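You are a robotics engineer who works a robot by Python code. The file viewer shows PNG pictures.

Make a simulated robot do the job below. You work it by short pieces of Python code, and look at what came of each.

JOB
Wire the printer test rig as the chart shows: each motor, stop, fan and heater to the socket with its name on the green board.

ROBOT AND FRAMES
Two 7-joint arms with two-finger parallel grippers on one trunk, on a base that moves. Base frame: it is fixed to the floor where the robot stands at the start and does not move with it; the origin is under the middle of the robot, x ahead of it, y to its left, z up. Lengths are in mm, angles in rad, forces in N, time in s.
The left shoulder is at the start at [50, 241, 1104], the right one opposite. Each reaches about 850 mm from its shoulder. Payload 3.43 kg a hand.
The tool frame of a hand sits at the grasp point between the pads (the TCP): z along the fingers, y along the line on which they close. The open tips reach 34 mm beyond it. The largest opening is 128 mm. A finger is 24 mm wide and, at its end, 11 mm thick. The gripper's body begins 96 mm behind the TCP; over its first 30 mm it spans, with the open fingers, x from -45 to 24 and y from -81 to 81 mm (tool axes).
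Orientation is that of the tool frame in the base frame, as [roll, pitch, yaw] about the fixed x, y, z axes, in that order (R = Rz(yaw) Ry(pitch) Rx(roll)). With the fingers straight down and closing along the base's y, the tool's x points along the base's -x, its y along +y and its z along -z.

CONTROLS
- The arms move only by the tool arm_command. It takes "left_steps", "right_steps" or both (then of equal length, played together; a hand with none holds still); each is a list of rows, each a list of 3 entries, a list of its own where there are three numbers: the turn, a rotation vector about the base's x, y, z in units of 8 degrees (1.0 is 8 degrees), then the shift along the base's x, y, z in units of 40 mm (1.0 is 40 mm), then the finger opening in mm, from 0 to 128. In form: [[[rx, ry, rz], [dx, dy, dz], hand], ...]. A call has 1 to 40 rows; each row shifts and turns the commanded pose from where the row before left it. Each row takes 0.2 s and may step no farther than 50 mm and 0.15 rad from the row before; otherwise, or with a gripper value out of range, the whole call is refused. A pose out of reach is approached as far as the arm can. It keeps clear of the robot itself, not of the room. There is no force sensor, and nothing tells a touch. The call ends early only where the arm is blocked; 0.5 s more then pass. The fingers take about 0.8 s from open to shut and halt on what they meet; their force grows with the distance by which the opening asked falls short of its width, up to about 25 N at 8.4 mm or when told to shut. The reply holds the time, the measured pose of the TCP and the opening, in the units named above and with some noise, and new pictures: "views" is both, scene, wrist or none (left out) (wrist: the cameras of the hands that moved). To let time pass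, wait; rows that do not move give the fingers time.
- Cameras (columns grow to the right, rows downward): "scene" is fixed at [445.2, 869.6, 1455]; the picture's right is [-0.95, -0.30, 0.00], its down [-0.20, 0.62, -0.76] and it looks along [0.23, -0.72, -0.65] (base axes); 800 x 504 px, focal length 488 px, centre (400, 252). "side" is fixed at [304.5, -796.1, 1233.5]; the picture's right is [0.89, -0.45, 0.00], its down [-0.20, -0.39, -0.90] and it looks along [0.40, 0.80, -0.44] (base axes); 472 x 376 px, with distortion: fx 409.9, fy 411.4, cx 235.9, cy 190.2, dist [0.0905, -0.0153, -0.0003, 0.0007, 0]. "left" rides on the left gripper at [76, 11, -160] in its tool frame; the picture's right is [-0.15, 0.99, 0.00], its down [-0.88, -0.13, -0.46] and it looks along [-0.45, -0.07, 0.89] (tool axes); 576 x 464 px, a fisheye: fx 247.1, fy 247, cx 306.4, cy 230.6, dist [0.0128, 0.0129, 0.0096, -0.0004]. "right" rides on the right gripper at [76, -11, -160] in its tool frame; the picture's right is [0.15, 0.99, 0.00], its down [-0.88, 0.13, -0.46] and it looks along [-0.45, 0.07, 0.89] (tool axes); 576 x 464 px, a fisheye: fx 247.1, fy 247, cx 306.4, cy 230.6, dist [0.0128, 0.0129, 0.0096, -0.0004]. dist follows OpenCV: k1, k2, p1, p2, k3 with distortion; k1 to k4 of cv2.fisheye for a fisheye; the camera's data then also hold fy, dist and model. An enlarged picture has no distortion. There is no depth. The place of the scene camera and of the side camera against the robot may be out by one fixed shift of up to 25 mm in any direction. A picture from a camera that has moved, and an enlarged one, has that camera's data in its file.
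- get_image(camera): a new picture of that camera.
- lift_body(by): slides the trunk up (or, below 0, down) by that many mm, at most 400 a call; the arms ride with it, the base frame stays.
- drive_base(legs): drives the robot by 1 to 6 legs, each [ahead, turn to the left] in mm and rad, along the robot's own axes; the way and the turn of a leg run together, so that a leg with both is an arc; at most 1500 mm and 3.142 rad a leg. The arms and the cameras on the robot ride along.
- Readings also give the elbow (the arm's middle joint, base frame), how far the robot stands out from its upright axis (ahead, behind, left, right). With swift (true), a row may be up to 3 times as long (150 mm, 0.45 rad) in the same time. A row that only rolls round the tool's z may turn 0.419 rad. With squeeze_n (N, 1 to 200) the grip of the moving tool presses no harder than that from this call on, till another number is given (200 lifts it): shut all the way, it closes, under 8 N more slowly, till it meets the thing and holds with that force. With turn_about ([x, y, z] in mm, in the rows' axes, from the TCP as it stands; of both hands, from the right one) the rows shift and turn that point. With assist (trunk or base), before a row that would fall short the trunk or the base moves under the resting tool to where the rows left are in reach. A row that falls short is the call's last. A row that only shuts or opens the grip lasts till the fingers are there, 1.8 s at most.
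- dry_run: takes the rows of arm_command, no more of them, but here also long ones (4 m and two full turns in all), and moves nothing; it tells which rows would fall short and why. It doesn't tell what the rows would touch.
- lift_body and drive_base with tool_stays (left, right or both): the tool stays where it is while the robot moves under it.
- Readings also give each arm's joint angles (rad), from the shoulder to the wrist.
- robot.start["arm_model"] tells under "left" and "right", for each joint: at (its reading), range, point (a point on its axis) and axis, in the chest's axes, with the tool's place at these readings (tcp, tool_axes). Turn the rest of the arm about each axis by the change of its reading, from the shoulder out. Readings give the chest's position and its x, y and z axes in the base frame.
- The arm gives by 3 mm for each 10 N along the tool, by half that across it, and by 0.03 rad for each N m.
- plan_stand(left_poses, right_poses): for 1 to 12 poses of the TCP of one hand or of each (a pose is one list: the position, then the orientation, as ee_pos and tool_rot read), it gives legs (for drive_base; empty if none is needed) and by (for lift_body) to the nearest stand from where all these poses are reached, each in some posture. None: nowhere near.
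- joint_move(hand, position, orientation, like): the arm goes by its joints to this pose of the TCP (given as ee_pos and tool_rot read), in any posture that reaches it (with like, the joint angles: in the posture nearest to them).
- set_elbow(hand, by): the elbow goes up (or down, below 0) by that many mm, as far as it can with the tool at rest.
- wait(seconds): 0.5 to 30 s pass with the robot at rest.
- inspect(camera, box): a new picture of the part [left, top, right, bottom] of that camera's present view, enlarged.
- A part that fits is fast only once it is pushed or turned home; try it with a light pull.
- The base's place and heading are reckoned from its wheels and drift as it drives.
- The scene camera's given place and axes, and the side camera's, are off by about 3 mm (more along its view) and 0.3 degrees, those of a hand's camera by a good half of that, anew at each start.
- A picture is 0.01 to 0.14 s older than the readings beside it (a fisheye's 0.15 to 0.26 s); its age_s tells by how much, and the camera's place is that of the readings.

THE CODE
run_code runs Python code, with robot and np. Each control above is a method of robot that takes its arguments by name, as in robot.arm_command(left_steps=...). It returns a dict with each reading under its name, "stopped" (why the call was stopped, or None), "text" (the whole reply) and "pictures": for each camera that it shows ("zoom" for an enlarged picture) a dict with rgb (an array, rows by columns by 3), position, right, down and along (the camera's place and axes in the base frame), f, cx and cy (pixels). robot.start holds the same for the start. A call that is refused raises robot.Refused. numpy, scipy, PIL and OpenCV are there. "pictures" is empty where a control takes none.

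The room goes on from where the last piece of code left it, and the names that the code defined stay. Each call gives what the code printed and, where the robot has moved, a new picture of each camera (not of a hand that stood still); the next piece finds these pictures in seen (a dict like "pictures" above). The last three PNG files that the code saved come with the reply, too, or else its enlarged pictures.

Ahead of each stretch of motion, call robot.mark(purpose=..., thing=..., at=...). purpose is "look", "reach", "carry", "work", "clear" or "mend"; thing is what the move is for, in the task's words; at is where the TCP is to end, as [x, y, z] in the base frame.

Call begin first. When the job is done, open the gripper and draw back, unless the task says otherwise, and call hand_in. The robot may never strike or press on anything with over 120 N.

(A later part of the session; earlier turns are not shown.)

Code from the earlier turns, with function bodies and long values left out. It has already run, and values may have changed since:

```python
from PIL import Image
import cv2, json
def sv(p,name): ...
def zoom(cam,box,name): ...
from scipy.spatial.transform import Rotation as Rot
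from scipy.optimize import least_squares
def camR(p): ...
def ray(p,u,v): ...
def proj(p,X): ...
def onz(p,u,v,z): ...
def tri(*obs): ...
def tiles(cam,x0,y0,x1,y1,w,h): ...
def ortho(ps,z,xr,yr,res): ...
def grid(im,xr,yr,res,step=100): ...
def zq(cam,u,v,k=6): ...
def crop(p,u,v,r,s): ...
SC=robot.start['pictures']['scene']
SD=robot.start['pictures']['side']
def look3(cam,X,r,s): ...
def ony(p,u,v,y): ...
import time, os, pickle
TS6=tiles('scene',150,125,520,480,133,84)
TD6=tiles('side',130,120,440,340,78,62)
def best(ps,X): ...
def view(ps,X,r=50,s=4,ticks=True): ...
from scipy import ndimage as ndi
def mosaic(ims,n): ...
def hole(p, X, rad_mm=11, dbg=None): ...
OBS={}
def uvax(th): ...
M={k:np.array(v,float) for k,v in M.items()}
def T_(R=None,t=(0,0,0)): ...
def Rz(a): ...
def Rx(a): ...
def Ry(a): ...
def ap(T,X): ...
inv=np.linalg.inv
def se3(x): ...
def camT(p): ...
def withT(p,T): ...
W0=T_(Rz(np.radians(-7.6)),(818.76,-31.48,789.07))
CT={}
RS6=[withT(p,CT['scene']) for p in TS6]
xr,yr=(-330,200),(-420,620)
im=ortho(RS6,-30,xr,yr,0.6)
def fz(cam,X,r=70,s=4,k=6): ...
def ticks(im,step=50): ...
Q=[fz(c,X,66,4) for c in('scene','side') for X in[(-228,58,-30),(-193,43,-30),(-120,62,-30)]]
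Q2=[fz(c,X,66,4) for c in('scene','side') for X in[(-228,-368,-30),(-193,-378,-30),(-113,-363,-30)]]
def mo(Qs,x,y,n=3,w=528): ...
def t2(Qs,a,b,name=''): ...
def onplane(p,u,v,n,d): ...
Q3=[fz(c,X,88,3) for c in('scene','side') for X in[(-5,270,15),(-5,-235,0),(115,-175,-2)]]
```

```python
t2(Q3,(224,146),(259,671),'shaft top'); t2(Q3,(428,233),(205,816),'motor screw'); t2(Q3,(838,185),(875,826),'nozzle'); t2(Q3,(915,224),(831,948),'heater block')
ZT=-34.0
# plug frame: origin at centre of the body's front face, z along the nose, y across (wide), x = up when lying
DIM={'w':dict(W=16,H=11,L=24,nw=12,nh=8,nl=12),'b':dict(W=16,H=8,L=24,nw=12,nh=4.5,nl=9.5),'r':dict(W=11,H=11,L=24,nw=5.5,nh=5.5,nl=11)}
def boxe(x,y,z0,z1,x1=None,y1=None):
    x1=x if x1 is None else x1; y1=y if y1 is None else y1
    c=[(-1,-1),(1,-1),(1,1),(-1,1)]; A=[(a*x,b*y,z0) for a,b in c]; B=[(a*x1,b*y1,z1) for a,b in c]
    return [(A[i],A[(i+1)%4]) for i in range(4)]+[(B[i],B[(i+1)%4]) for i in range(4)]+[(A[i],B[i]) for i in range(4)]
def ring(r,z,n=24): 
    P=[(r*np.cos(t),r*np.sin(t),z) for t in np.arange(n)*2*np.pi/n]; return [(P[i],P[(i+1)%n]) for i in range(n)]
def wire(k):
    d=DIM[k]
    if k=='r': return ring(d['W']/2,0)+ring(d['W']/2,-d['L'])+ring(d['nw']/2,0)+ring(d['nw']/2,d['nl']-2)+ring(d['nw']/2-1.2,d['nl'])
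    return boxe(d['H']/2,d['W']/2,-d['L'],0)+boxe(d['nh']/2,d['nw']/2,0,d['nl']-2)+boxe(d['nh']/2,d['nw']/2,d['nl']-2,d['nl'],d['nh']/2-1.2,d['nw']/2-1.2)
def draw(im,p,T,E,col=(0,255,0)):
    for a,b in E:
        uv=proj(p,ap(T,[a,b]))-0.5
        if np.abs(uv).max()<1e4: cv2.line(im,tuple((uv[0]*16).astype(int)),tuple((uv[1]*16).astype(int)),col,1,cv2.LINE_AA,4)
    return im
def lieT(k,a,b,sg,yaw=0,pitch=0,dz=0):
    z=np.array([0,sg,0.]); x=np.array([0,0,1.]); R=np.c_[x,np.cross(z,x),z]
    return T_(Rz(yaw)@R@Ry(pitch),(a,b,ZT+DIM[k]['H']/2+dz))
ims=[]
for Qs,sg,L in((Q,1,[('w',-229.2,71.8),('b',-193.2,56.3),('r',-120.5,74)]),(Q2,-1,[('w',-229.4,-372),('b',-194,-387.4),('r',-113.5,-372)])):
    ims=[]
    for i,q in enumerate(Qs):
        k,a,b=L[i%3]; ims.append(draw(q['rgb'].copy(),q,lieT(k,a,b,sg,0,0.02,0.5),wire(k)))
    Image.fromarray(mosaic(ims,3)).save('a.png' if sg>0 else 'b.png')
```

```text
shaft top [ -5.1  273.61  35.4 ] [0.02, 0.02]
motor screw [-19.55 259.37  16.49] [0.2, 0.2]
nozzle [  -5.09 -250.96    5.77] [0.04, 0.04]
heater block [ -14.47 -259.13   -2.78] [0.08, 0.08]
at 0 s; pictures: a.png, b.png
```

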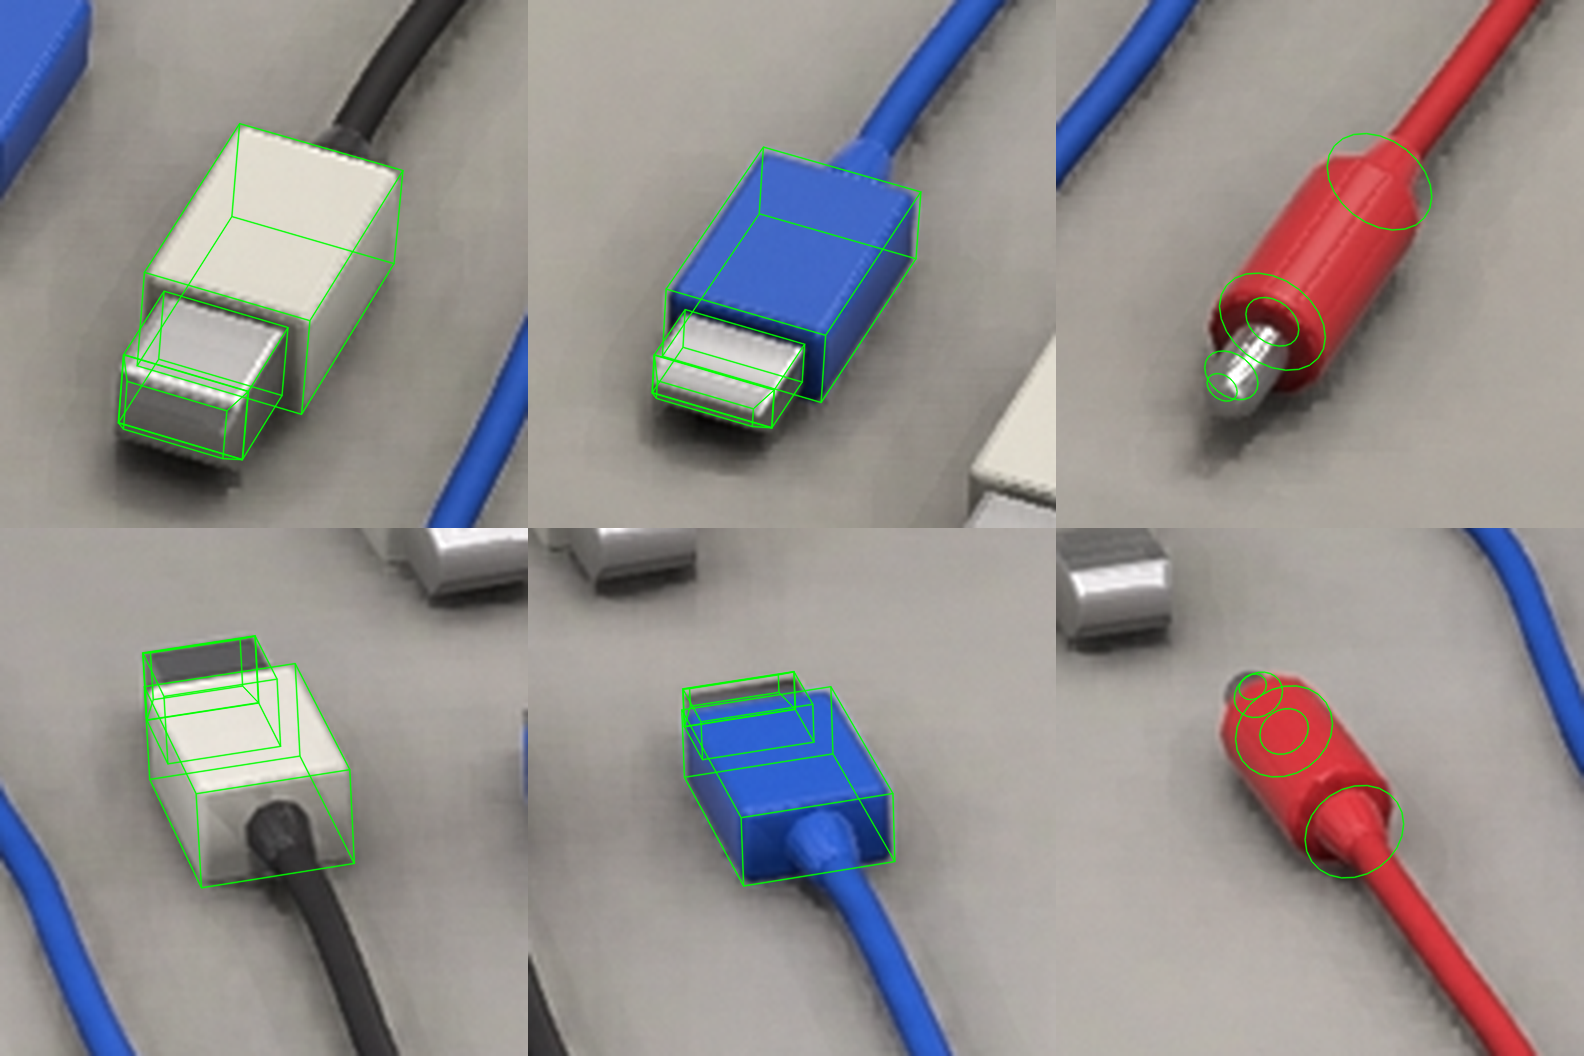

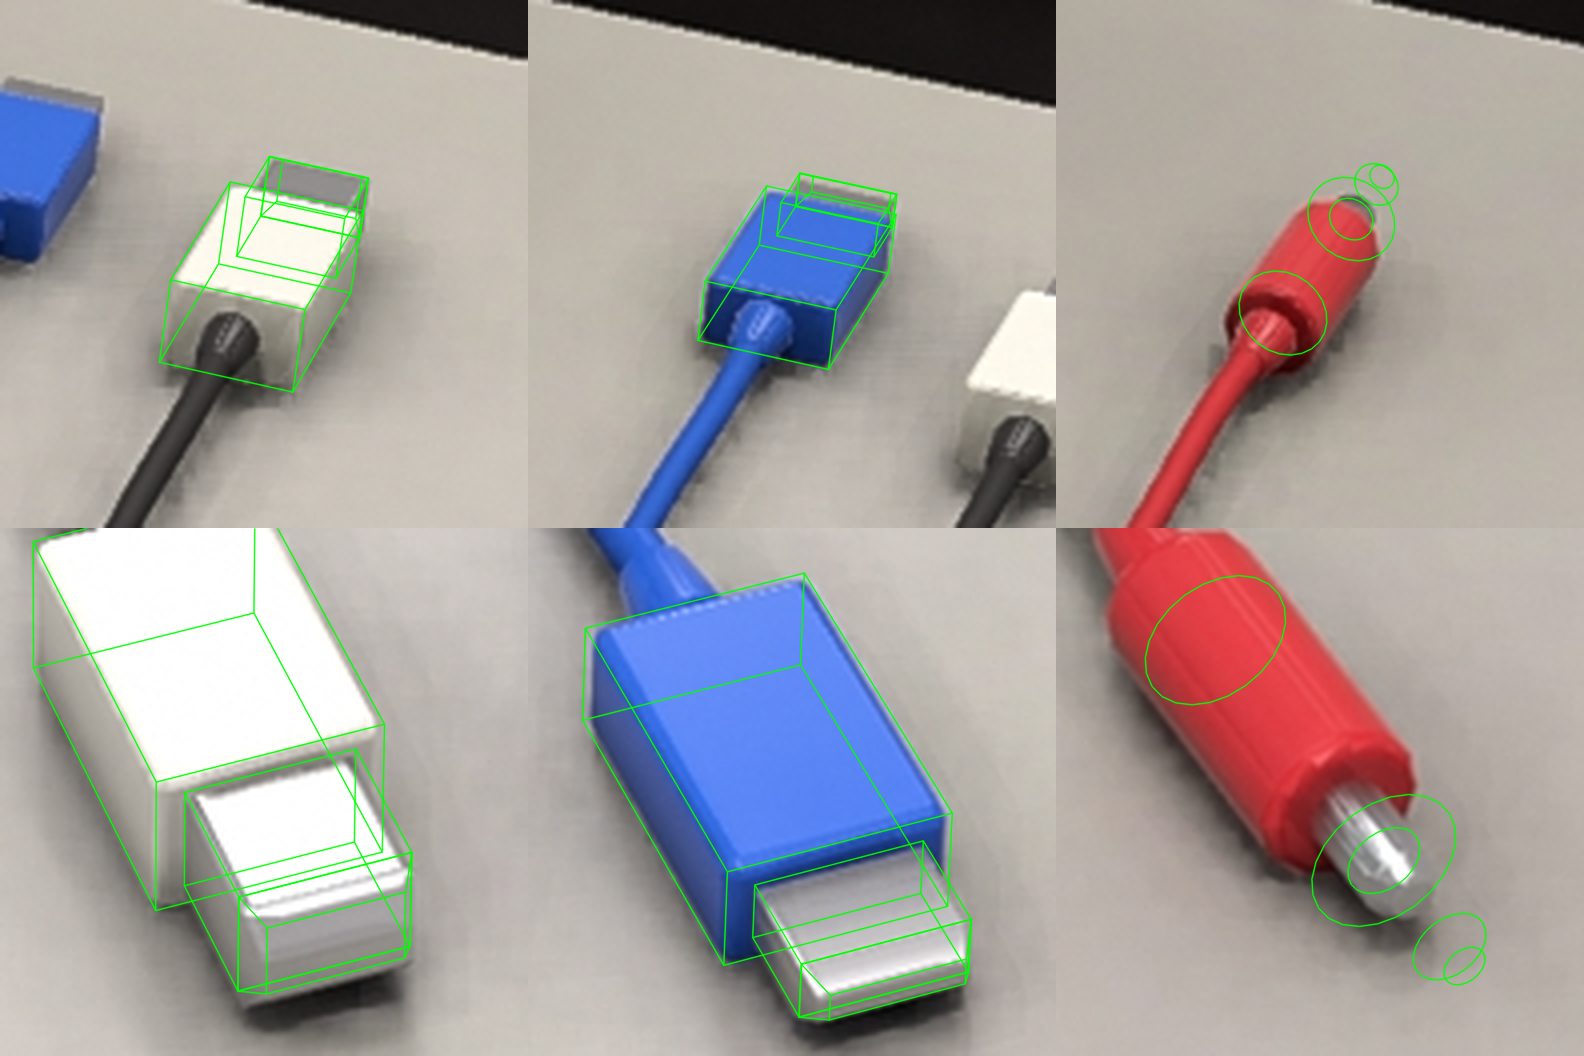

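```python
from scipy.spatial import ConvexHull
DIM={'w':dict(W=16,H=11,L=24,nw=12,nh=8,nl=13,ch=2.5,ci=1.5),'b':dict(W=16,H=8,L=24,nw=12,nh=4.5,nl=9.5,ch=2.5,ci=1.2),'r':dict(W=11,H=11,L=24,nw=5.5,nh=5.5,nl=10,ch=2.5,ci=1.4)}
def rbox(x,y,z0,z1,r):
    dirs=np.array([(i,j,k) for i in(0,1) for j in(0,1) for k in(0,1) if i+j+k],float); dirs/=np.linalg.norm(dirs,axis=1)[:,None]
    P=[]
    for sx in(-1,1):
        for sy in(-1,1):
            for sz,z in((-1,z0+r),(1,z1-r)):
                P.append(np.array([sx*(x-r),sy*(y-r),z])+r*dirs*[sx,sy,sz])
    return np.vstack(P)
def circ(r,z,n=24): t=np.arange(n)*2*np.pi/n; return np.c_[r*np.cos(t),r*np.sin(t),np.full(n,z)]
def parts(k,d=None):
    d=d or DIM[k]
    if k=='r':
        R=d['W']/2; return [np.vstack([circ(R,-.8),circ(R-.8,0),circ(R,-d['L']+.8),circ(R-.8,-d['L'])]),np.vstack([circ(d['nw']/2,0),circ(d['nw']/2,d['nl']-d['ch']),circ(d['nw']/2-d['ci'],d['nl'])])]
    q=lambda x,y,z:np.array([(a*x,b*y,z) for a in(-1,1) for b in(-1,1)])
    return [rbox(d['H']/2,d['W']/2,-d['L'],0,0.9),np.vstack([q(d['nh']/2,d['nw']/2,0),q(d['nh']/2,d['nw']/2,d['nl']-d['ch']),q(d['nh']/2-d['ci'],d['nw']/2-d['ci'],d['nl'])])]
def hull2(uv): h=ConvexHull(uv); return h.vertices,h.equations
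def sil(p,T,PP,occ=(),step=4,margin=2):
    # silhouette samples: (part, i, j, t, normal)
    UV=[proj(p,ap(T,P)) for P in PP]; Hs=[hull2(uv) for uv in UV]; OE=[hull2(proj(p,O))[1] for O in occ]; out=[]
    for k,(uv,(vs,eq)) in enumerate(zip(UV,Hs)):
        others=[Hs[m][1] for m in range(len(PP)) if m!=k]+OE
        for i,j in zip(vs,np.roll(vs,-1)):
            d=uv[j]-uv[i]; L=np.linalg.norm(d)
            if L<step*.5: continue
            n=np.array([d[1],-d[0]])/L; m=max(1,int(L/step))
            for t in (np.arange(m)+.5)/m:
                x=uv[i]+t*d
                if any((e[:,:2]@x+e[:,2]).max()<margin for e in others): continue
                out.append((k,i,j,t,n[0],n[1],x[0],x[1]))
    return np.array(out)
def edges(p,S,rng,sig=1.0):
    key=('sm',sig)
    if key not in p: p[key]=[ndi.gaussian_filter(p['rgb'][...,c].astype(np.float32),sig) for c in range(3)]
    s=np.arange(-rng,rng+.01,.25); X=S[:,6:7]+S[:,4:5]*s-.5; Y=S[:,7:8]+S[:,5:6]*s-.5
    prof=np.stack([ndi.map_coordinates(c,[Y,X],order=1,mode='nearest') for c in p[key]],-1)
    g=np.gradient(prof,axis=1)*4; ch=g-g.mean(2,keepdims=True)
    G=np.sqrt((g**2).sum(2)+3*(ch**2).sum(2)); G=ndi.gaussian_filter1d(G,1.5,axis=1)
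    j=(G*np.exp(-.5*(s/(rng*1.0))**2)).argmax(1)
    # climb to the true local max
    for _ in range(6):
        jl=np.maximum(j-1,0); jr=np.minimum(j+1,len(s)-1); r_=np.arange(len(j))
        j=np.where(G[r_,jr]>G[r_,j],jr,np.where(G[r_,jl]>G[r_,j],jl,j))
    w=G[np.arange(len(j)),j]; ok=(j>0)&(j<len(s)-1)
    return S[:,6:8]+S[:,4:6]*s[j][:,None],np.clip(w/20,0,1)*ok
def fitmodel(views,model,x0,prior,rngs=(8,5,3,2.5),sigpx=0.6,xs=None):
    # views: list of (p, occluders); model(x)->(T,parts); prior(x)->residuals
    x=np.array(x0,float)
    for rng in rngs:
        T,PP=model(x); D=[]
        for p,occ in views:
            S=sil(p,T,PP,occ)
            if len(S): D.append((p,S,*edges(p,S,rng)))
        def res(x):
            T,PP=model(x); r=[]; off=np.cumsum([0]+[len(P) for P in PP]); A=ap(T,np.vstack(PP))
            for p,S,E,w in D:
                uv=proj(p,A); o=off[S[:,0].astype(int)]; q=uv[o+S[:,1].astype(int)]*(1-S[:,3:4])+uv[o+S[:,2].astype(int)]*S[:,3:4]
                e=((q-E)*S[:,4:6]).sum(1)/sigpx; r.append(np.sign(e)*np.sqrt(np.log1p(e*e))*w*0.6)
            return np.r_[np.concatenate(r),prior(x)]
        s=least_squares(res,x,x_scale=xs if xs is not None else 1.0,diff_step=None); x=s.x
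    fitmodel.last=(D,s); return x
def showfit(p,T,PP,occ=(),r=66,s=3,X=None):
    q=view([p],ap(T,(0,0,-6)) if X is None else X,r,s); im=q['rgb'].copy()
    for row in sil(q,T,PP,occ,step=5): cv2.circle(im,(int(row[6]*16-8),int(row[7]*16-8)),12,(0,255,0),-1,cv2.LINE_AA,4)
    return im
def lieT(k,a,b,sg,yaw=0,pitch=0,dz=0):
    z=np.array([0,sg,0.]); x=np.array([0,0,1.]); R=np.c_[x,np.cross(z,x),z]
    return T_(Rz(yaw)@R@Ry(pitch),(a,b,ZT+DIM[k]['H']/2+24*np.sin(abs(pitch))+dz))
# rough places from the top view: (colour, a, b of front face)
LE={'B1':('b',(-89.5,414),(-89,-29)),'K1':('w',(-123,565),(-127.5,120)),'R1':('r',(-153,568),(-161.5,124)),'K2':('w',(-211,555),(-194.5,111)),'B2':('b',(-255,414),(-255,-29)),'K3':('w',(-282,565),(-285,121)),
'R2':('r',(-120,75.5),(-113,-367)),'B3':('b',(-193.2,56.3),(-194,-387.4)),'K4':('w',(-229.2,71.8),(-229.4,-372))}
PL={};ims=[];PV={}
for n,(k,l,r) in LE.items():
    for e,sg,(a,b) in(('L',1,l),('R',-1,r)):
        X=(a,b-6*sg,-29); vs=[]
        for cam in('scene','side'):
            base=withT({'scene':SC,'side':SD}[cam],CT[cam]); u,v=proj(base,X)[0]; vs.append((withT(zq(cam,u,v),CT[cam]),()))
        PV[n+e]=vs; PP=parts(k)
        x=fitmodel(vs,lambda x:(lieT(k,x[0],x[1],sg,x[2],x[3],x[4]),PP),[a,b,0,0.01,0],lambda x:[x[2]/.05,x[3]/.03,x[4]/.3],xs=[1,1,.02,.02,1])
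        PL[n+e]=(k,sg,x); print(n+e,x[:2],np.degrees(x[2:4]),round(x[4],2))
        ims+=[showfit(v[0],lieT(k,x[0],x[1],sg,*x[2:]),PP,r=66,s=2) for v in vs]
Image.fromarray(mosaic(ims,8)).save('a.png')
```

```text
B1L [-89.05 416.35] [0.38 0.21] -0.15
B1R [-89.13 -26.9 ] [ 0.08 -0.24] 0.1
K1L [-121.77  566.46] [-0.36  0.37] 0.05
K1R [-127.39  122.6 ] [-0.81 -0.78] -0.03
R1L [-153.15  570.  ] [-0.5   0.47] 0.07
R1R [-161.49  126.49] [-1.1  -0.45] 0.03
K2L [-210.33  556.27] [2.67 0.31] 0.02
K2R [-194.34  113.21] [ 1.71 -0.67] -0.26
B2L [-254.57  414.17] [0.23 0.65] 0.23
B2R [-254.23  -26.7 ] [ 0.02 -0.22] -0.03
K3L [-280.85  564.49] [-0.47  0.  ] -0.11
K3R [-284.4   124.35] [-0.38 -0.52] -0.25
R2L [-120.83   76.97] [0.56 0.21] 0.06
R2R [-113.34 -365.95] [0.74 0.23] 0.05
B3L [-193.22   56.08] [0.27 0.38] -0.03
B3R [-194.02 -387.07] [-0.44  0.67] -0.07
K4L [-229.13   71.79] [-0.24  0.11] 0.24
K4R [-229.43 -371.73] [0.08 0.74] 0.01
at 0 s; pictures: none, as the robot has not moved
```

```python
Image.fromarray(mosaic(ims,8)).save('fit.png')
```

```text
at 0 s; pictures: none, as the robot has not moved
```

View /workdir/runs/start0/fit.png

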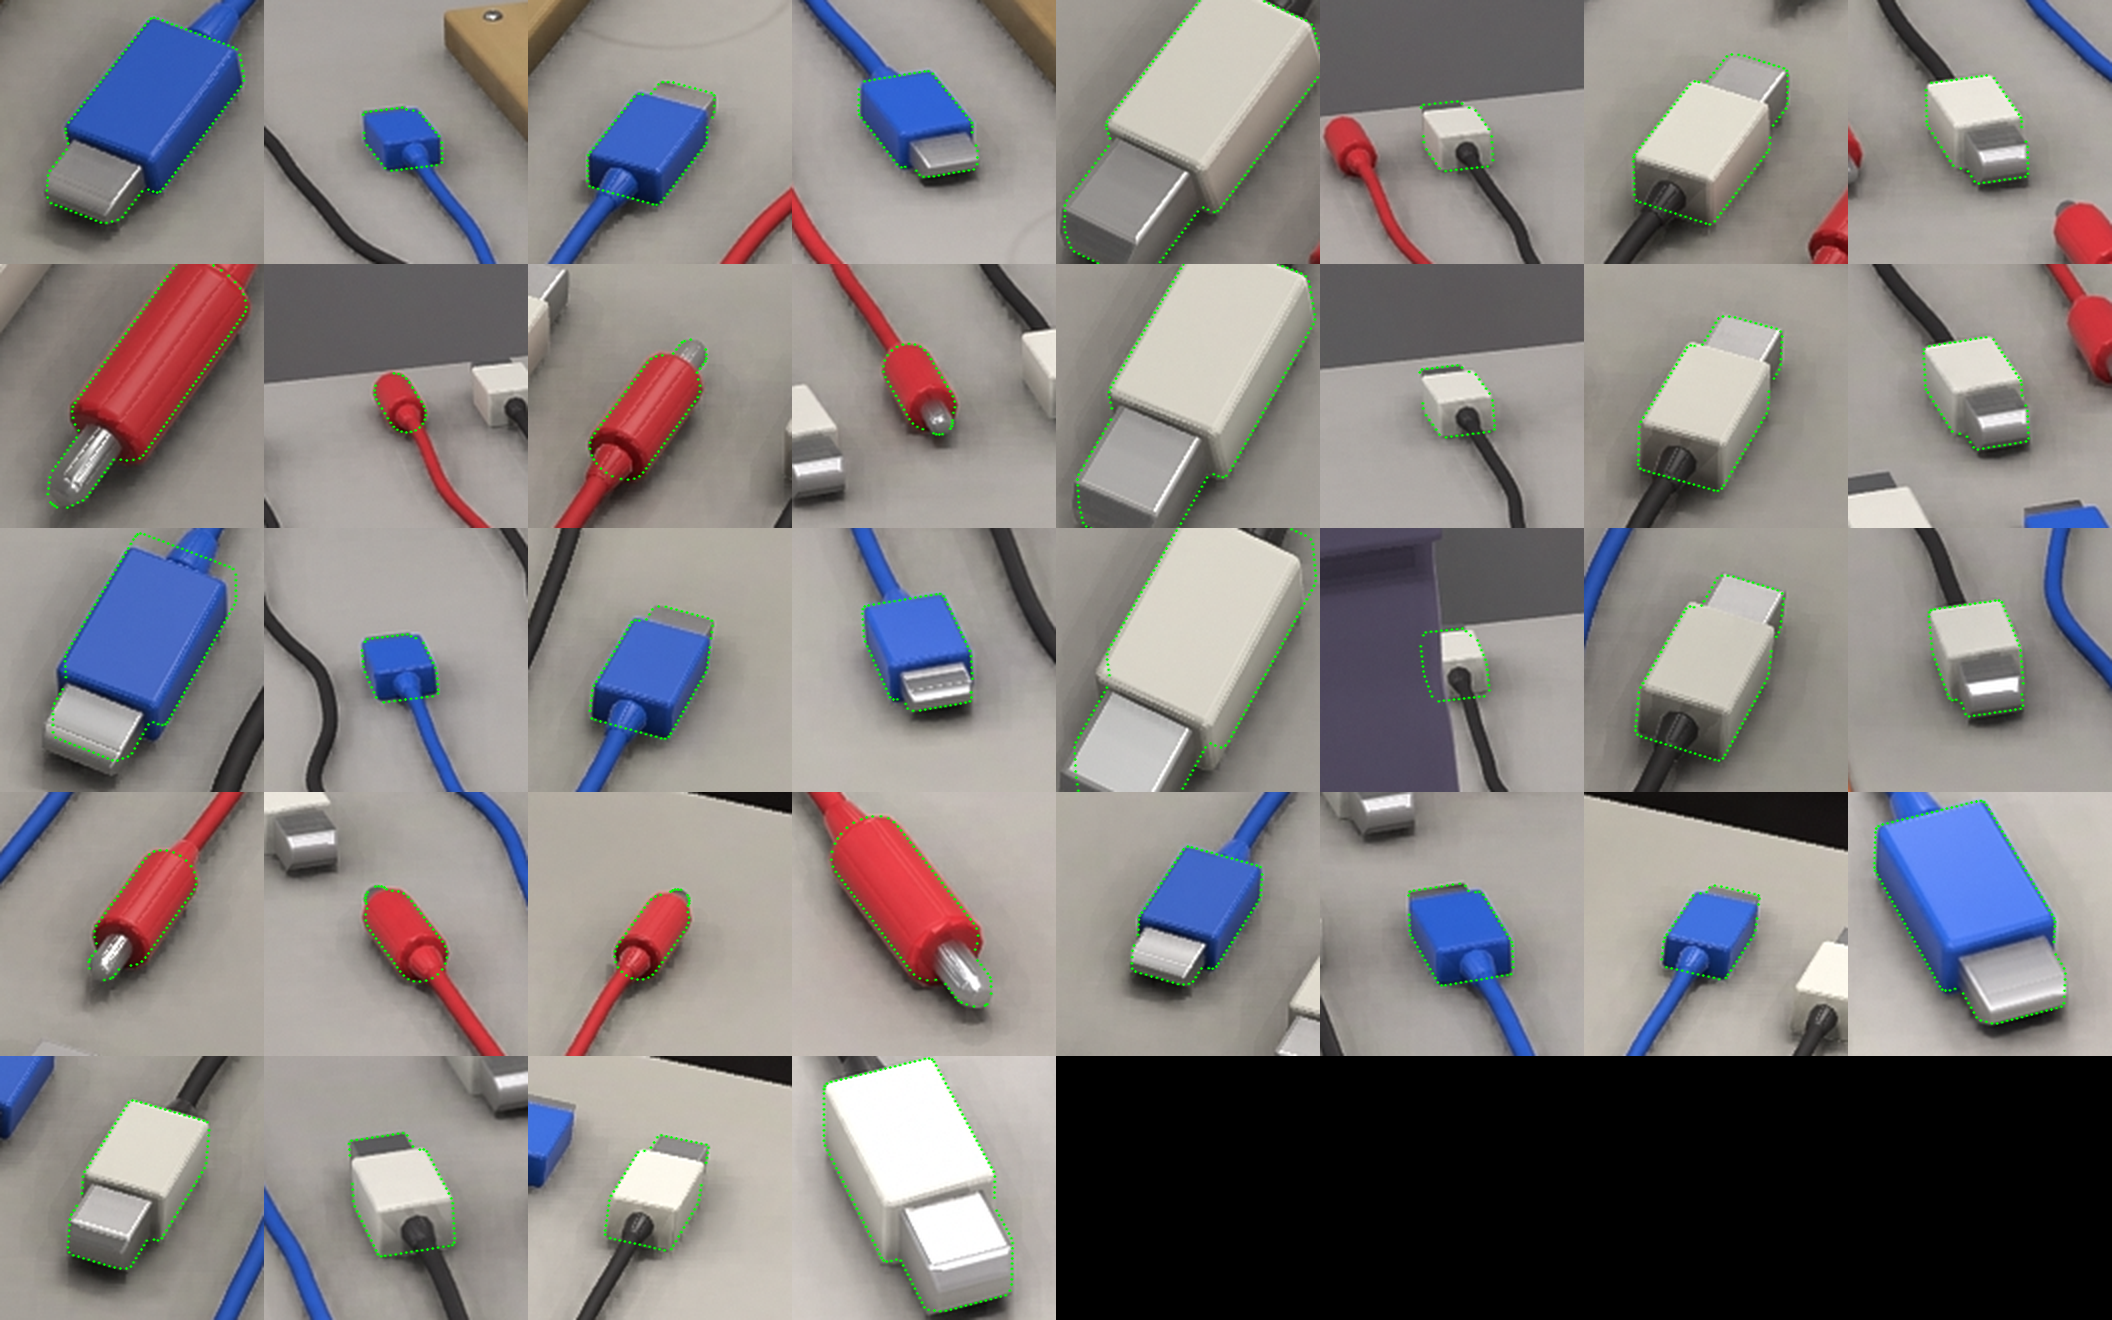

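```python
for n,b in(('B2L',416.8),('K3L',567.5)):
    k,sg,x=PL[n]; PP=parts(k)
    x=fitmodel(PV[n][:1],lambda x:(lieT(k,x[0],x[1],sg,x[2],x[3],x[4]),PP),[x[0],b,0,0.01,0],lambda x:[x[2]/.05,x[3]/.01,x[4]/.1],xs=[1,1,.02,.02,1]); PL[n]=(k,sg,x); print(n,x)
def plugT(n): k,sg,x=PL[n]; return lieT(k,x[0],x[1],sg,*x[2:])
HL=robot.start['pictures']['left'];HR=robot.start['pictures']['right']
ims=[];HV=[]
for cam,base,names in(('right',HR,['K4R','B3R','B2R','K4L','B3L','K3R','K2R']),('left',HL,['K3R','K2R','B2L','K4L','B3L','K4R'])):
    for n in names:
        X=ap(W0@plugT(n),(0,0,-8)); u,v=proj(base,X)[0]; p=zq(cam,u,v); HV.append((cam,n,p))
        ims.append(showfit(p,W0@plugT(n),parts(PL[n][0]),r=130,s=1))
print({k:v for k,v in p.items() if k!='rgb'})
Image.fromarray(mosaic(ims,7)).save('a.png')
```

```text
B2L [-254.58  416.5     0.01    0.01   -0.  ]
K3L [-280.89  567.34   -0.01    0.     -0.  ]
{'position': array([ 283.3,  269.1, 1228.6]), 'right': array([0.15, 0.99, 0.  ]), 'down': array([ 0.88, -0.13,  0.46]), 'along': array([ 0.45, -0.07, -0.89]), 'f': 702.2, 'cx': 1065.3, 'cy': 145.7, 'age_s': 0.226}
at 0 s; pictures: a.png
```

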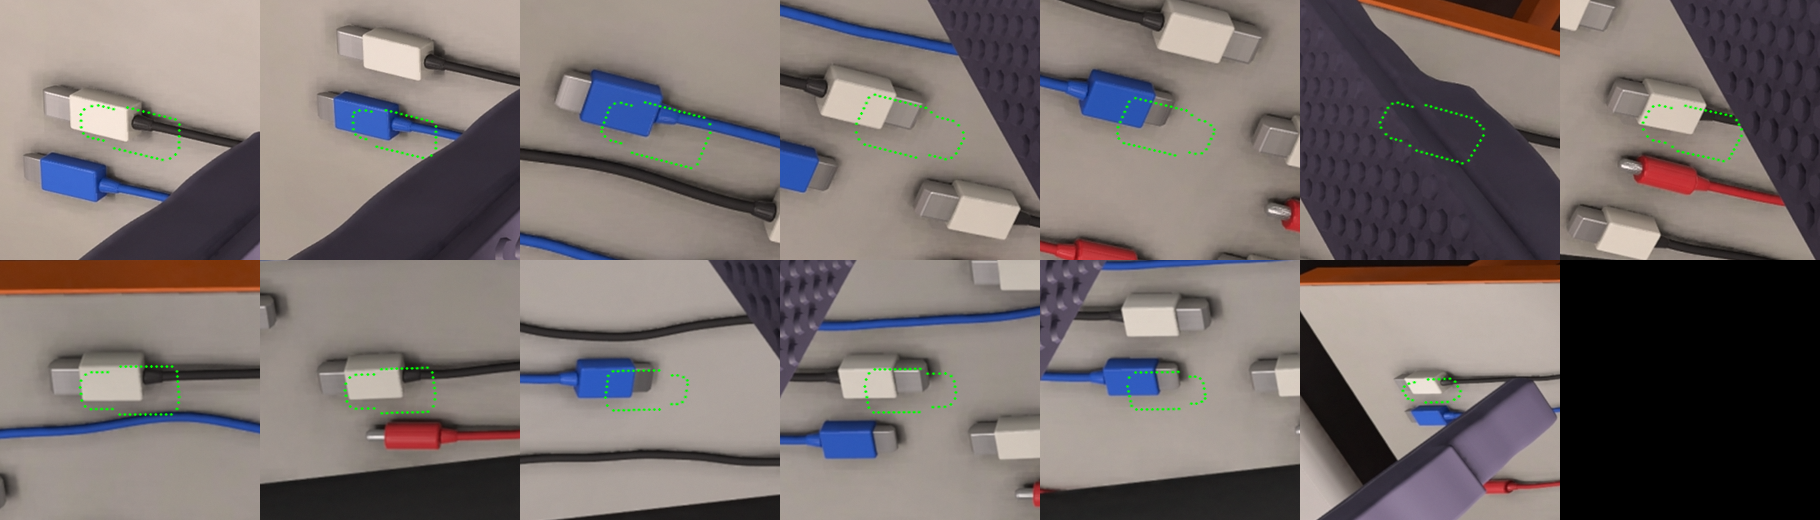

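```python
def fitmulti(items,x0,prior,rngs,xs,sigpx=0.6):
    # items: list of (p, Tfun(x), parts, occluders)
    x=np.array(x0,float)
    for rng in rngs:
        D=[]
        for p,Tf,PP,occ in items:
            S=sil(p,Tf(x),PP,occ)
            if len(S): D.append((p,Tf,np.vstack(PP),np.cumsum([0]+[len(P) for P in PP]),S,*edges(p,S,rng)))
        def res(x):
            r=[]
            for p,Tf,A,off,S,E,w in D:
                uv=proj(p,ap(Tf(x),A)); o=off[S[:,0].astype(int)]; q=uv[o+S[:,1].astype(int)]*(1-S[:,3:4])+uv[o+S[:,2].astype(int)]*S[:,3:4]
                e=((q-E)*S[:,4:6]).sum(1)/sigpx; r.append(np.sign(e)*np.sqrt(np.log1p(e*e))*w*0.6)
            return np.r_[np.concatenate(r),prior(x)]
        s=least_squares(res,x,x_scale=xs); x=s.x
    fitmulti.last=s; return x
cent={('right','K4R'):(104,113),('right','B3R'):(366-260,115),('right','B2R'):(621-520,102),('right','K4L'):(855-780,96),('right','B3L'):(1118-1040,98),('right','K2R'):(1671-1560,105),
('left','K3R'):(111,376-260),('left','K2R'):(374-260,376-260),('left','B2L'):(606-520,378-260),('left','K4L'):(868-780,376-260),('left','B3L'):(1131-1040,377-260)}
obs=[]
for cam,n,p in HV:
    if (cam,n) in cent:
        q=view([p],ap(W0@plugT(n),(0,0,-6)),130,1); obs.append((q,ap(plugT(n),(0,0,-12)),np.array(cent[cam,n])))
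Wf=lambda x:T_(Rz(x[3])@W0[:3,:3],W0[:3,3]+x[:3])
s=least_squares(lambda x:np.concatenate([proj(q,ap(Wf(x),X))[0]-c for q,X,c in obs]),np.zeros(4)); print(s.x,s.fun)
W1=Wf(s.x)
WC={}
for cam in('left','right'):
    items=[(p,(lambda x,n=n:W1@se3(x)@plugT(n)),parts(PL[n][0]),()) for c,n,p in HV if c==cam and (c,n) in cent]
    x=fitmulti(items,np.zeros(6),lambda x:np.r_[x[:3]/10,x[3:]/.02],(8,5,3,2),[1,1,1,.002,.002,.002]); WC[cam]=W1@se3(x)
    print(cam,WC[cam][:3,3],np.degrees(Rot.from_matrix(WC[cam][:3,:3]).as_euler('xyz')),'table point',ap(WC[cam],(-220,60,-34)))
np.set_printoptions(precision=4)
for i in range(3):
    r=robot.get_image(camera='left'); p=r['pictures']['left']; print(r.keys(),p['position'],p['along'])
print(r['text'])
np.set_printoptions(precision=2)
```

```text
[ -6.83 -14.71  -4.17   0.  ] [ 8.72 -1.06  7.7  -1.6   5.16  3.22  3.03  3.1   0.37  2.11  0.45  4.2  -5.07 -1.51 -5.29 -0.44 -7.01 -2.78 -6.05  0.3  -6.86 -0.05]
left [810.09 -45.45 784.  ] [-0.03  1.17 -7.71] table point [599.48  43.59 754.49]
right [811.58 -46.76 785.27] [-0.44 -0.05 -7.44] table point [601.2   40.95 750.6 ]
dict_keys(['stopped', 'text', 'taken', 'pictures']) [ 283.3  269.1 1228.6] [ 0.4508 -0.0655 -0.8903]
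dict_keys(['stopped', 'text', 'taken', 'pictures']) [ 283.3  269.1 1228.6] [ 0.4508 -0.0655 -0.8903]
dict_keys(['stopped', 'text', 'taken', 'pictures']) [ 283.3  269.1 1228.6] [ 0.4508 -0.0655 -0.8903]
taken
at 0 s; pictures: none, as the robot has not moved
```

```python
AM=robot.start['arm_model']
def fk(h,q):
    # q (N,7) -> tool T (N,4,4) in chest frame, joint points (N,7,3), axes (N,7,3)
    m=AM[h]; q=np.atleast_2d(q); N=len(q); R=np.tile(np.eye(3),(N,1,1)); t=np.zeros((N,3)); P=[];A=[]
    for i in range(7):
        a=np.array(m['axis'][i]); a=a/np.linalg.norm(a); p=np.array(m['point'][i])
        P.append(R@p+t); A.append(R@a)
        Ri=Rot.from_rotvec(np.outer(q[:,i]-m['at'][i],a)).as_matrix(); t=t+np.einsum('nij,nj->ni',R,p-Ri@p); R=R@Ri
    T=np.tile(np.eye(4),(N,1,1)); T[:,:3,:3]=R@np.array(m['tool_axes']).T; T[:,:3,3]=R@np.array(m['tcp'])+t
    return T,np.stack(P,1),np.stack(A,1)
def ik(h,Tg,q0,it=40,clip=True):
    lo,hi=np.array(AM[h]['range']).T; q=np.atleast_2d(q0).copy()
    for k in range(it):
        T,P,A=fk(h,q); ep=(Tg[...,:3,3]-T[:,:3,3])/300; er=Rot.from_matrix(Tg[...,:3,:3]@T[:,:3,:3].transpose(0,2,1)).as_rotvec()
        e=np.c_[ep,er]; J=np.concatenate([np.cross(A,T[:,None,:3,3]-P)/300,A],2).transpose(0,2,1)
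        dq=np.einsum('nji,nj->ni',J,np.linalg.solve(J@J.transpose(0,2,1)+1e-3*np.eye(6),e[...,None])[...,0])
        q=q+dq*np.minimum(1,0.5/np.maximum(np.abs(dq).max(1,keepdims=True),1e-9))
        if clip: q=np.clip(q,lo,hi)
    T,P,A=fk(h,q); err=np.linalg.norm(Tg[...,:3,3]-T[:,:3,3],axis=1)+300*np.linalg.norm(Rot.from_matrix(Tg[...,:3,:3]@T[:,:3,:3].transpose(0,2,1)).as_rotvec(),axis=1)
    return q,err,P
ALPHA=np.radians(55)
def graspT(k,al=None,back=17.0,clr=1.2):
    # tool pose in the plug frame; low finger corner 'back' mm behind the front face, clr above the table
    al=ALPHA if al is None else al
    z=np.array([-np.cos(al),0,np.sin(al)]); x=np.array([np.sin(al),0,np.cos(al)]); R=np.c_[x,np.cross(z,x),z]
    c=np.array([-DIM[k]['H']/2+clr,0,-back]); return T_(R,c-R@np.array([-12,0,34.]))
def sockT(n,side,h=0):
    # plug seated (h above seat); side=+1: the plug's former top faces left (+b)
    z=np.array([0,0,-1.]); x=np.array([0,side,0.]); return T_(np.c_[x,np.cross(z,x),z],M[n]+[0,0,h])
def chestT(a,b,th=0,lift=0): return T_(Rz(th),(a,b,1104+lift-785))
def torso_clear(P,T):
    # rough clearance of forearm/hand from the torso, chest frame
    def sd(X):
        d=np.abs(X-[10,0,-200])-[95,110,200]; return np.linalg.norm(np.maximum(d,0),axis=-1)+np.minimum(d.max(-1),0)-60
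    el,wr=P[:,3],P[:,5]; c=[sd(el+(wr-el)*t)-50 for t in np.linspace(0,1,6)]
    for x in(-45,24):
        for y in(-85,85):
            for z in(-96,-150): c.append(sd(ap(T,(x,y,z)))+0*el[:,0])
    c.append(sd(ap(T,(76,0,-160)))-30+0*el[:,0])
    return np.min(c,0)
rng_=np.random.default_rng(0)
def seeds(h,n=60): lo,hi=np.array(AM[h]['range']).T; return lo+(hi-lo)*rng_.random((n,7))
def bestik(h,Tc,n=60):
    q,err,P=ik(h,Tc,seeds(h,n)); lo,hi=np.array(AM[h]['range']).T
    mg=np.minimum(q-lo,hi-q); mg[:,3]=np.minimum(q[:,3]-0.25,hi[3]-q[:,3]); tc=torso_clear(P,Tc); sc=np.minimum(mg.min(1),tc/100); sc[err>1]=-9; i=sc.argmax()
    return sc[i],q[i],P[i,3],tc[i]
t0=time.time()
for st in[(-490,-30),(-490,-100),(-550,-100)]:
    C=inv(chestT(*st)); print('stand',st)
    for n,h in(('R2L','left'),('B3L','left'),('K4L','left'),('R2R','right'),('B3R','right'),('K4R','right'),('B2L','left'),('B2R','right'),('B1L','left'),('B1R','right')):
        s,q,el,tc=bestik(h,C@plugT(n)@graspT(PL[n][0])); print('  ',n,round(s,2),q,el.round(),round(tc))
    for n,h,sd in(('bF','left',1),('bXs','left',1),('bYs','left',1),('pF','right',-1),('pZs','right',-1),('pYs','right',-1)):
        s,q,el,tc=bestik(h,C@sockT(n,sd)@graspT('b')); print('  ',n,round(s,2),q,el.round(),round(tc))
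print(time.time()-t0)
```

```text
stand (-490, -30)
   R2L 0.0 [ 1.47 -0.3  -2.13  1.22  1.63 -2.01 -0.04] [339. 134. -39.] 120
   B3L 0.02 [ 1.48 -0.38 -2.13  1.37  1.77 -1.99  0.19] [330. 111. -37.] 47
   K4L 0.0 [ 1.57 -0.4  -2.2   1.54 -1.24  1.86 -2.84] [329. 105. -13.] 10
   R2R 0.0 [ 1.82  0.13 -2.57  1.85  1.59 -1.55 -0.01] [ 353. -271.   61.] 129
   B3R 0.08 [ 1.63  0.4  -2.37  2.12 -1.75  1.84 -2.92] [ 341. -350.    4.] 62
   K4R 0.05 [ 1.74  0.17 -2.52  2.2  -1.59  1.63 -2.75] [ 356. -283.   36.] 23
   B2L 0.09 [-0.36  0.02 -0.12  2.36  2.07  1.91  1.27] [ -40.  246. -297.] 9
   B2R -9.0 [-1.15  2.57  1.15  1.87 -1.11  1.65 -2.47] [ 300. -395.  102.] -14
   B1L 0.16 [ 1.6   0.7  -2.25  1.84  1.08 -1.85 -0.3 ] [297. 429.  -6.] 199
   B1R -9.0 [ 1.28 -0.4  -2.12  0.51  1.43 -2.01 -0.39] [ 314. -104.  -90.] 99
   bF 0.9 [ 1.27  0.67 -1.42  1.61  1.74 -1.07 -0.76] [294. 419. -74.] 235
   bXs 0.65 [ 1.27  0.43 -1.24  0.9   1.8  -1.32 -1.22] [329. 353. -78.] 221
   bYs 0.63 [ 1.22  0.3  -1.09  0.88  1.63 -1.35 -1.13] [336. 316. -95.] 199
   pF 0.87 [ 1.39  0.75 -1.6   1.64  1.87 -0.97 -0.83] [ 286. -438.  -43.] 235
   pZs 0.76 [ 1.36  0.46 -1.47  1.01 -1.18  1.18  1.98] [ 331. -361.  -58.] 228
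   pYs 0.6 [ 1.52  0.67 -1.85  0.85 -0.76  1.27  1.55] [ 304. -418.  -18.] 257
stand (-490, -100)
   R2L 0.21 [ 1.66 -0.19 -2.32  1.49  1.78 -1.78  0.01] [351. 167.  14.] 120
   B3L 0.12 [ 1.57 -0.21 -2.2   1.64  1.77 -1.88  0.26] [350. 162. -13.] 47
   K4L 0.1 [ 1.53 -0.16 -2.17  1.79  1.77 -1.89  0.4 ] [352. 174. -23.] 10
   R2R 0.11 [ 1.58  0.16 -2.21  1.72  1.48 -1.9   0.01] [ 359. -275.   -9.] 124
   B3R 0.12 [ 1.57  0.2  -2.25  2.    1.54 -1.89  0.28] [ 357. -289.  -12.] 47
   K4R 0.1 [ 1.57  0.11 -2.27  2.06  1.61 -1.86  0.42] [ 360. -261.  -14.] 10
   B2L 0.15 [-0.38  0.17  0.1   2.36 -0.82 -1.85 -1.88] [ -44.  296. -291.] 70
   B2R -9.0 [-1.15  2.57  1.22  1.78 -1.04  1.68 -2.41] [ 300. -394.  104.] 20
   B1L 0.24 [0.18 0.06 0.09 1.84 2.2  1.76 1.15] [ 125.  260. -301.] 41
   B1R -9.0 [ 1.22 -0.4  -2.57  0.13  1.88 -2.01 -0.5 ] [ 308. -110. -113.] 93
   bF 0.89 [ 1.32  0.84 -1.49  1.62  1.88 -1.06 -0.94] [265. 459. -54.] 242
   bXs 0.6 [ 1.43  0.55 -1.61  0.85  2.16 -1.26 -1.41] [322. 387. -39.] 241
   bYs 0.64 [ 1.45  0.47 -1.66  0.89  2.18 -1.18 -1.32] [333. 365. -35.] 232
   pF 0.87 [ 1.46  0.57 -1.69  1.6   1.85 -0.88 -0.7 ] [ 320. -392.  -34.] 226
   pZs 0.71 [ 1.43  0.31 -1.62  0.96 -1.08  1.08  2.05] [ 348. -317.  -43.] 209
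   pYs 0.67 [ 1.55  0.6  -1.89  0.97 -0.76  1.15  1.69] [ 316. -401.  -11.] 250
stand (-550, -100)
   R2L 0.19 [ 1.62 -0.2  -2.33  1.25  1.7  -1.82 -0.2 ] [351. 166.  -0.] 143
   B3L 0.0 [ 1.48 -0.13 -2.11  1.46  1.59 -2.01  0.06] [353. 183. -37.] 107
   K4L 0.01 [ 1.49 -0.09 -2.11  1.64 -1.52  2.   -2.94] [355. 197. -36.] 70
   R2R 0.06 [ 1.59  0.12 -2.24  1.49 -1.69  1.86  2.94] [ 360. -262.   -6.] 180
   B3R 0.12 [ 1.6   0.21 -2.25  1.81  1.49 -1.89  0.07] [ 357. -291.   -5.] 107
   K4R 0.0 [ 1.49  0.23 -2.14  1.9   1.46 -2.01  0.19] [ 354. -294.  -36.] 70
   B2L 0.2 [-0.15  0.09  0.11  2.19 -0.9  -1.81 -1.98] [  22.  271. -308.] 51
   B2R -9.0 [ 0.29 -0.4  -0.67  0.86  1.91  2.01  2.02] [ 146. -109. -264.] -69
   B1L 0.29 [ 0.38 -0.07  0.2   1.59 -1.08 -1.62 -2.  ] [ 183.  225. -280.] 29
   B1R -9.0 [ 1.27 -0.4  -1.86  0.53  1.1  -2.01 -0.42] [ 314. -102.  -87.] 99
   bF 0.83 [ 1.5   0.68 -1.74  1.31 -1.    1.03  1.99] [303. 420. -22.] 258
   bXs -9.0 [ 1.34  0.39 -1.26  0.59  1.88 -1.41 -1.47] [337. 343. -61.] 219
   bYs -9.0 [-1.15  2.57  0.42  0.81 -2.86 -1.09 -1.82] [299. 403.  91.] 253
   pF 0.85 [ 1.44  0.44 -1.66  1.29  1.97 -0.97 -0.9 ] [ 336. -357.  -39.] 228
   pZs -9.0 [ 1.43 -0.15  2.54  0.03 -1.95 -1.36 -1.55] [ 353. -205.  -59.] 155
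   pYs -9.0 [ 1.37  0.24 -1.12  0.24 -1.39  1.5  -3.  ] [ 351. -297.  -52.] 199
3.5504560470581055
at 0 s; pictures: none, as the robot has not moved
```

```python
t0=time.time()
# left hand, left-pointing plug at (ahead, left) of the robot's centre
for al in(45,50,55):
  for lift in(0,60,120):
    print('alpha',al,'lift',lift,'  columns: plug b =',list(range(0,601,100)))
    for ah in(230,300,380):
        row=[]
        for b in range(0,601,100):
            Tc=inv(chestT(0,0,0,lift))@lieT('w',ah,b,1)@graspT('w',np.radians(al)); s,q,el,tc=bestik('left',Tc,50); row.append('%5.2f/%4d'%(max(s,-1),el[2]))
        print('   ',ah,' '.join(row))
print(time.time()-t0)
```

```text
alpha 45 lift 0   columns: plug b = [0, 100, 200, 300, 400, 500, 600]
    230 -1.00/-275 -0.20/ -68 -0.20/ -69 -0.15/ -42  0.04/  17  0.06/ 117  0.21/  44
    300 -1.00/ 101  0.14/  16  0.08/ -30  0.26/  18  0.10/  41  0.10/-310  0.38/  94
    380 -1.00/ -64  0.19/  -2  0.00/ -46  0.08/ -25  0.21/  34  0.26/  14  0.37/ -23
alpha 45 lift 60   columns: plug b = [0, 100, 200, 300, 400, 500, 600]
    230 -1.00/ 215 -0.20/-119 -0.20/-120 -0.15/-109  0.16/ -57  0.21/ -41  0.35/ -13
    300 -1.00/ 254  0.08/ -74  0.17/ -63  0.10/   9  0.05/-308  0.30/ -33  0.48/ -27
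    380 -1.00/-101  0.17/ -52  0.30/ -30  0.08/ -83  0.21/ -53  0.32/ -46  0.52/ -34
alpha 45 lift 120   columns: plug b = [0, 100, 200, 300, 400, 500, 600]
    230 -1.00/-279 -0.20/-170 -0.20/ -28 -0.15/-161  0.17/-110  0.28/ -90  0.51/ -46
    300 -1.00/-188  0.01/-123  0.18/-116  0.12/-127  0.23/ -98  0.22/-129  0.52/ -78
    380 -1.00/ 281  0.14/-106  0.20/-111  0.24/ -99  0.37/ -73  0.43/ -76  0.61/ -68
alpha 50 lift 0   columns: plug b = [0, 100, 200, 300, 400, 500, 600]
    230 -1.00/ 227 -0.20/ -61 -0.20/ -65 -0.19/ -56  0.00/ -36  0.08/-296  0.21/  23
    300 -1.00/-282  0.07/   5  0.15/  -7  0.24/  16  0.07/ -16  0.07/-305  0.30/ -11
    380 -1.00/ -73  0.00/ -43  0.27/  28  0.11/  -9  0.23/  16  0.26/   5  0.35/ -12
alpha 50 lift 60   columns: plug b = [0, 100, 200, 300, 400, 500, 600]
    230 -1.00/ 115 -0.20/-113 -0.20/ -61 -0.19/-107  0.00/-292  0.25/-286  0.36/ -37
    300 -1.00/-272  0.05/ -90  0.05/ -88  0.15/ -60  0.04/-308  0.19/ -27  0.38/ -42
    380 -1.00/-266  0.11/ -73  0.10/ -73  0.17/  -8  0.09/ -79  0.24/ -33  0.47/-303
alpha 50 lift 120   columns: plug b = [0, 100, 200, 300, 400, 500, 600]
    230 -1.00/-266 -0.20/-163 -0.20/-165 -0.19/-158  0.03/-289  0.30/-273  0.48/ -56
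    300 -1.00/-266  0.08/-116  0.05/ -49  0.17/-111  0.09/-307  0.38/-304  0.48/ -70
    380 -1.00/ 231  0.09/-138  0.18/-112  0.22/ -70  0.33/ -79  0.39/-308  0.49/-293
alpha 55 lift 0   columns: plug b = [0, 100, 200, 300, 400, 500, 600]
    230 -1.00/ 102 -0.20/ -56 -0.20/ -62 -0.20/ -56  0.06/ -25  0.03/-279  0.23/-262
    300 -1.00/-275  0.06/ -27  0.24/  22  0.11/ -10  0.15/   9  0.20/-309  0.15/ -55
    380 -1.00/-235  0.05/ -26  0.14/  -4  0.00/ -33  0.20/  12  0.19/-305  0.42/-300
alpha 55 lift 60   columns: plug b = [0, 100, 200, 300, 400, 500, 600]
    230 -1.00/-140 -0.20/-108 -0.20/  -1 -0.20/ -87  0.10/ -59  0.29/-287  0.38/-261
    300 -1.00/ 107  0.04/ -79  0.11/ -62  0.06/ -12  0.15/ -52  0.19/ -44  0.43/-308
    380 -1.00/ 181  0.00/ -73  0.13/ -24  0.11/ -66  0.05/-306  0.22/-308  0.51/-304
alpha 55 lift 120   columns: plug b = [0, 100, 200, 300, 400, 500, 600]
    230 -1.00/ 100 -0.20/-159 -0.20/-157 -0.20/-157  0.15/-109  0.21/-267  0.46/-254
    300 -1.00/  24 -1.00/ 136  0.06/-138  0.09/-127  0.07/-307  0.29/-298  0.52/-305
    380 -1.00/-266  0.02/-152  0.17/-114  0.24/ -95  0.19/-110  0.35/-306  0.47/-301
11.849740982055664
at 0 s; pictures: none, as the robot has not moved
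```

```python
t0=time.time()
al=np.radians(55)
for lift in(0,):
    bs=list(range(-400,501,100)); print('left hand, right-pointing plug; columns b=',bs)
    for ah in(200,250,300,380):
        row=[]
        for b in bs:
            Tc=inv(chestT(0,0,0,lift))@lieT('w',ah,b,-1)@graspT('w',al); s,q,el,tc=bestik('left',Tc,50); row.append('%5.2f'%(max(s,-1)))
        print('   ',ah,' '.join(row))
    for side in(1,-1):
        bs=list(range(-300,701,100)); print('left hand insertion, hand on side',side,'columns b=',bs)
        for ah in(480,540,580,610,630):
            row=[]
            for b in bs:
                M['t']=np.array([ah,b,0.]); Tc=inv(chestT(0,0,0,lift))@sockT('t',side)@graspT('w',al); s,q,el,tc=bestik('left',Tc,50); row.append('%5.2f'%(max(s,-1)))
            print('   ',ah,' '.join(row))
del M['t']
print(time.time()-t0)
r=robot.dry_run(right_steps=[[[0,0,0],[3,0,-3],128],[[0,0,11.25],[0,0,0],128]]); print(r)
```

```text
left hand, right-pointing plug; columns b= [-400, -300, -200, -100, 0, 100, 200, 300, 400, 500]
    200  0.02 -0.49 -0.50 -0.50 -0.50  0.10  0.29  0.57  0.59  0.37
    250  0.10  0.00  0.00  0.00  0.00  0.22  0.39  0.66  0.64  0.31
    300  0.10  0.43  0.50  0.38  0.31  0.36  0.52  0.78  0.61  0.28
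    380  0.05  0.41  0.72  0.65  0.58  0.62  0.77  0.78  0.54 -1.00
left hand insertion, hand on side 1 columns b= [-300, -200, -100, 0, 100, 200, 300, 400, 500, 600, 700]
    480  0.06  0.43  0.74  0.88  0.84  0.83  0.76  0.48  0.12 -1.00 -1.00
    540 -1.00  0.30  0.63  0.72  0.72  0.73  0.71  0.28 -1.00 -1.00 -1.00
    580 -1.00  0.11  0.51  0.78  0.82  0.66  0.52 -1.00 -1.00 -1.00 -1.00
    610 -1.00 -1.00  0.34  0.60  0.65  0.53  0.09 -1.00 -1.00 -1.00 -1.00
    630 -1.00 -1.00 -1.00  0.38  0.45  0.29 -1.00 -1.00 -1.00 -1.00 -1.00
left hand insertion, hand on side -1 columns b= [-300, -200, -100, 0, 100, 200, 300, 400, 500, 600, 700]
    480 -1.00 -1.00 -1.00 -1.00  0.27  0.22  0.25  0.32  0.42  0.51  0.64
    540 -1.00 -1.00 -1.00 -1.00  0.19  0.21  0.40  0.38  0.38  0.58  0.52
    580 -1.00 -1.00 -1.00 -1.00 -1.00  0.28  0.30  0.39  0.52  0.53 -1.00
    610 -1.00 -1.00 -1.00 -1.00 -1.00  0.24  0.35  0.47  0.51  0.26 -1.00
    630 -1.00 -1.00 -1.00 -1.00 -1.00 -1.00  0.34  0.39  0.35 -1.00 -1.00
9.137373208999634
{'stopped': None, 'text': 'right hand would fall short: row 2 (row 2: joint 7 at its end (1 is at the shoulder); short by 0.0 mm and 0.785 rad; another posture of the arm reaches the last pose; with assist the robot looks for a place from which the rows are in reach)', 'right hand would fall short': 'row 2 (row 2: joint 7 at its end (1 is at the shoulder); short by 0.0 mm and 0.785 rad; another posture of the arm reaches the last pose; with assist the robot looks for a place from which the rows are in reach)', 'pictures': {}}
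at 0 s; pictures: scene, side
```

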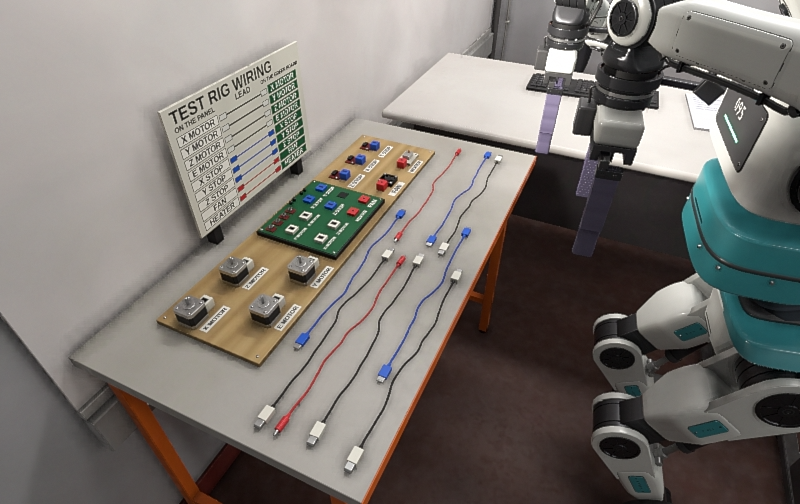

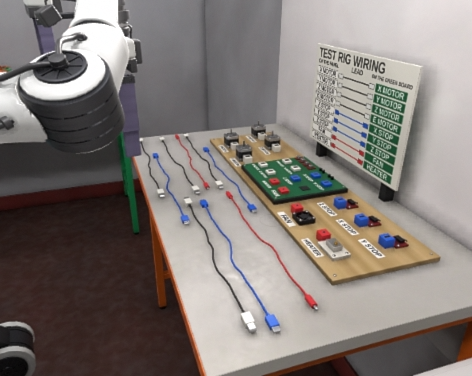

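```python
def poseT(r,h): return T_(Rot.from_euler('xyz',r[h+'_tool_rot']).as_matrix(),r[h+'_ee_pos'])
W=W1.copy()
def fixedcam(p,cam): return withT(p,W@CT[cam])
def bx(x0,x1,y0,y1,z0,z1):
    c=[(x0,y0),(x1,y0),(x1,y1),(x0,y1)]; A=[(a,b,z0) for a,b in c]; B=[(a,b,z1) for a,b in c]
    return [(A[i],A[(i+1)%4]) for i in range(4)]+[(B[i],B[(i+1)%4]) for i in range(4)]+[(A[i],B[i]) for i in range(4)]
def handwire(w): return bx(-12,12,w/2,w/2+11,-60,34)+bx(-12,12,-w/2-11,-w/2,-60,34)+bx(-45,24,-81,81,-126,-96)
ims=[]
for cam,box in(('scene',[520,20,700,270]),('scene',[500,0,620,170])):
    p=fixedcam(robot.inspect(camera=cam,box=box)['pictures']['zoom'],cam); q=dict(p); s=2
    q['rgb']=cv2.resize(p['rgb'],None,fx=s,fy=s,interpolation=cv2.INTER_CUBIC); q['f']*=s;q['cx']*=s;q['cy']*=s
    im=q['rgb'].copy()
    for h in('left','right'): draw(im,q,poseT(robot.start,h),handwire(128)+[((76,0,-160),(76,0,-165))])
    ims.append(im[:,400:1200])
Image.fromarray(np.hstack(ims)).save('a.png')
ims=[]
for h in('left','right'):
    p=robot.inspect(camera=h,box=[60,150,520,464])['pictures']['zoom']; q=dict(p); s=1.5
    q['rgb']=cv2.resize(p['rgb'],None,fx=s,fy=s,interpolation=cv2.INTER_CUBIC); q['f']*=s;q['cx']*=s;q['cy']*=s
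    ims.append(draw(q['rgb'].copy(),q,poseT(robot.start,h),handwire(128)))
    print(h,(inv(poseT(robot.start,h))@camT(p)).round(3))
Image.fromarray(np.hstack(ims)).save('b.png')
```

```text
left [[  -0.15   -0.88   -0.45   74.29]
 [   0.99   -0.13   -0.07   12.95]
 [  -0.     -0.46    0.89 -159.41]
 [   0.      0.      0.      1.  ]]
right [[   0.15   -0.88   -0.45   72.98]
 [   0.99    0.13    0.07  -11.41]
 [  -0.     -0.45    0.89 -158.54]
 [   0.      0.      0.      1.  ]]
at 0 s; pictures: a.png, b.png
```

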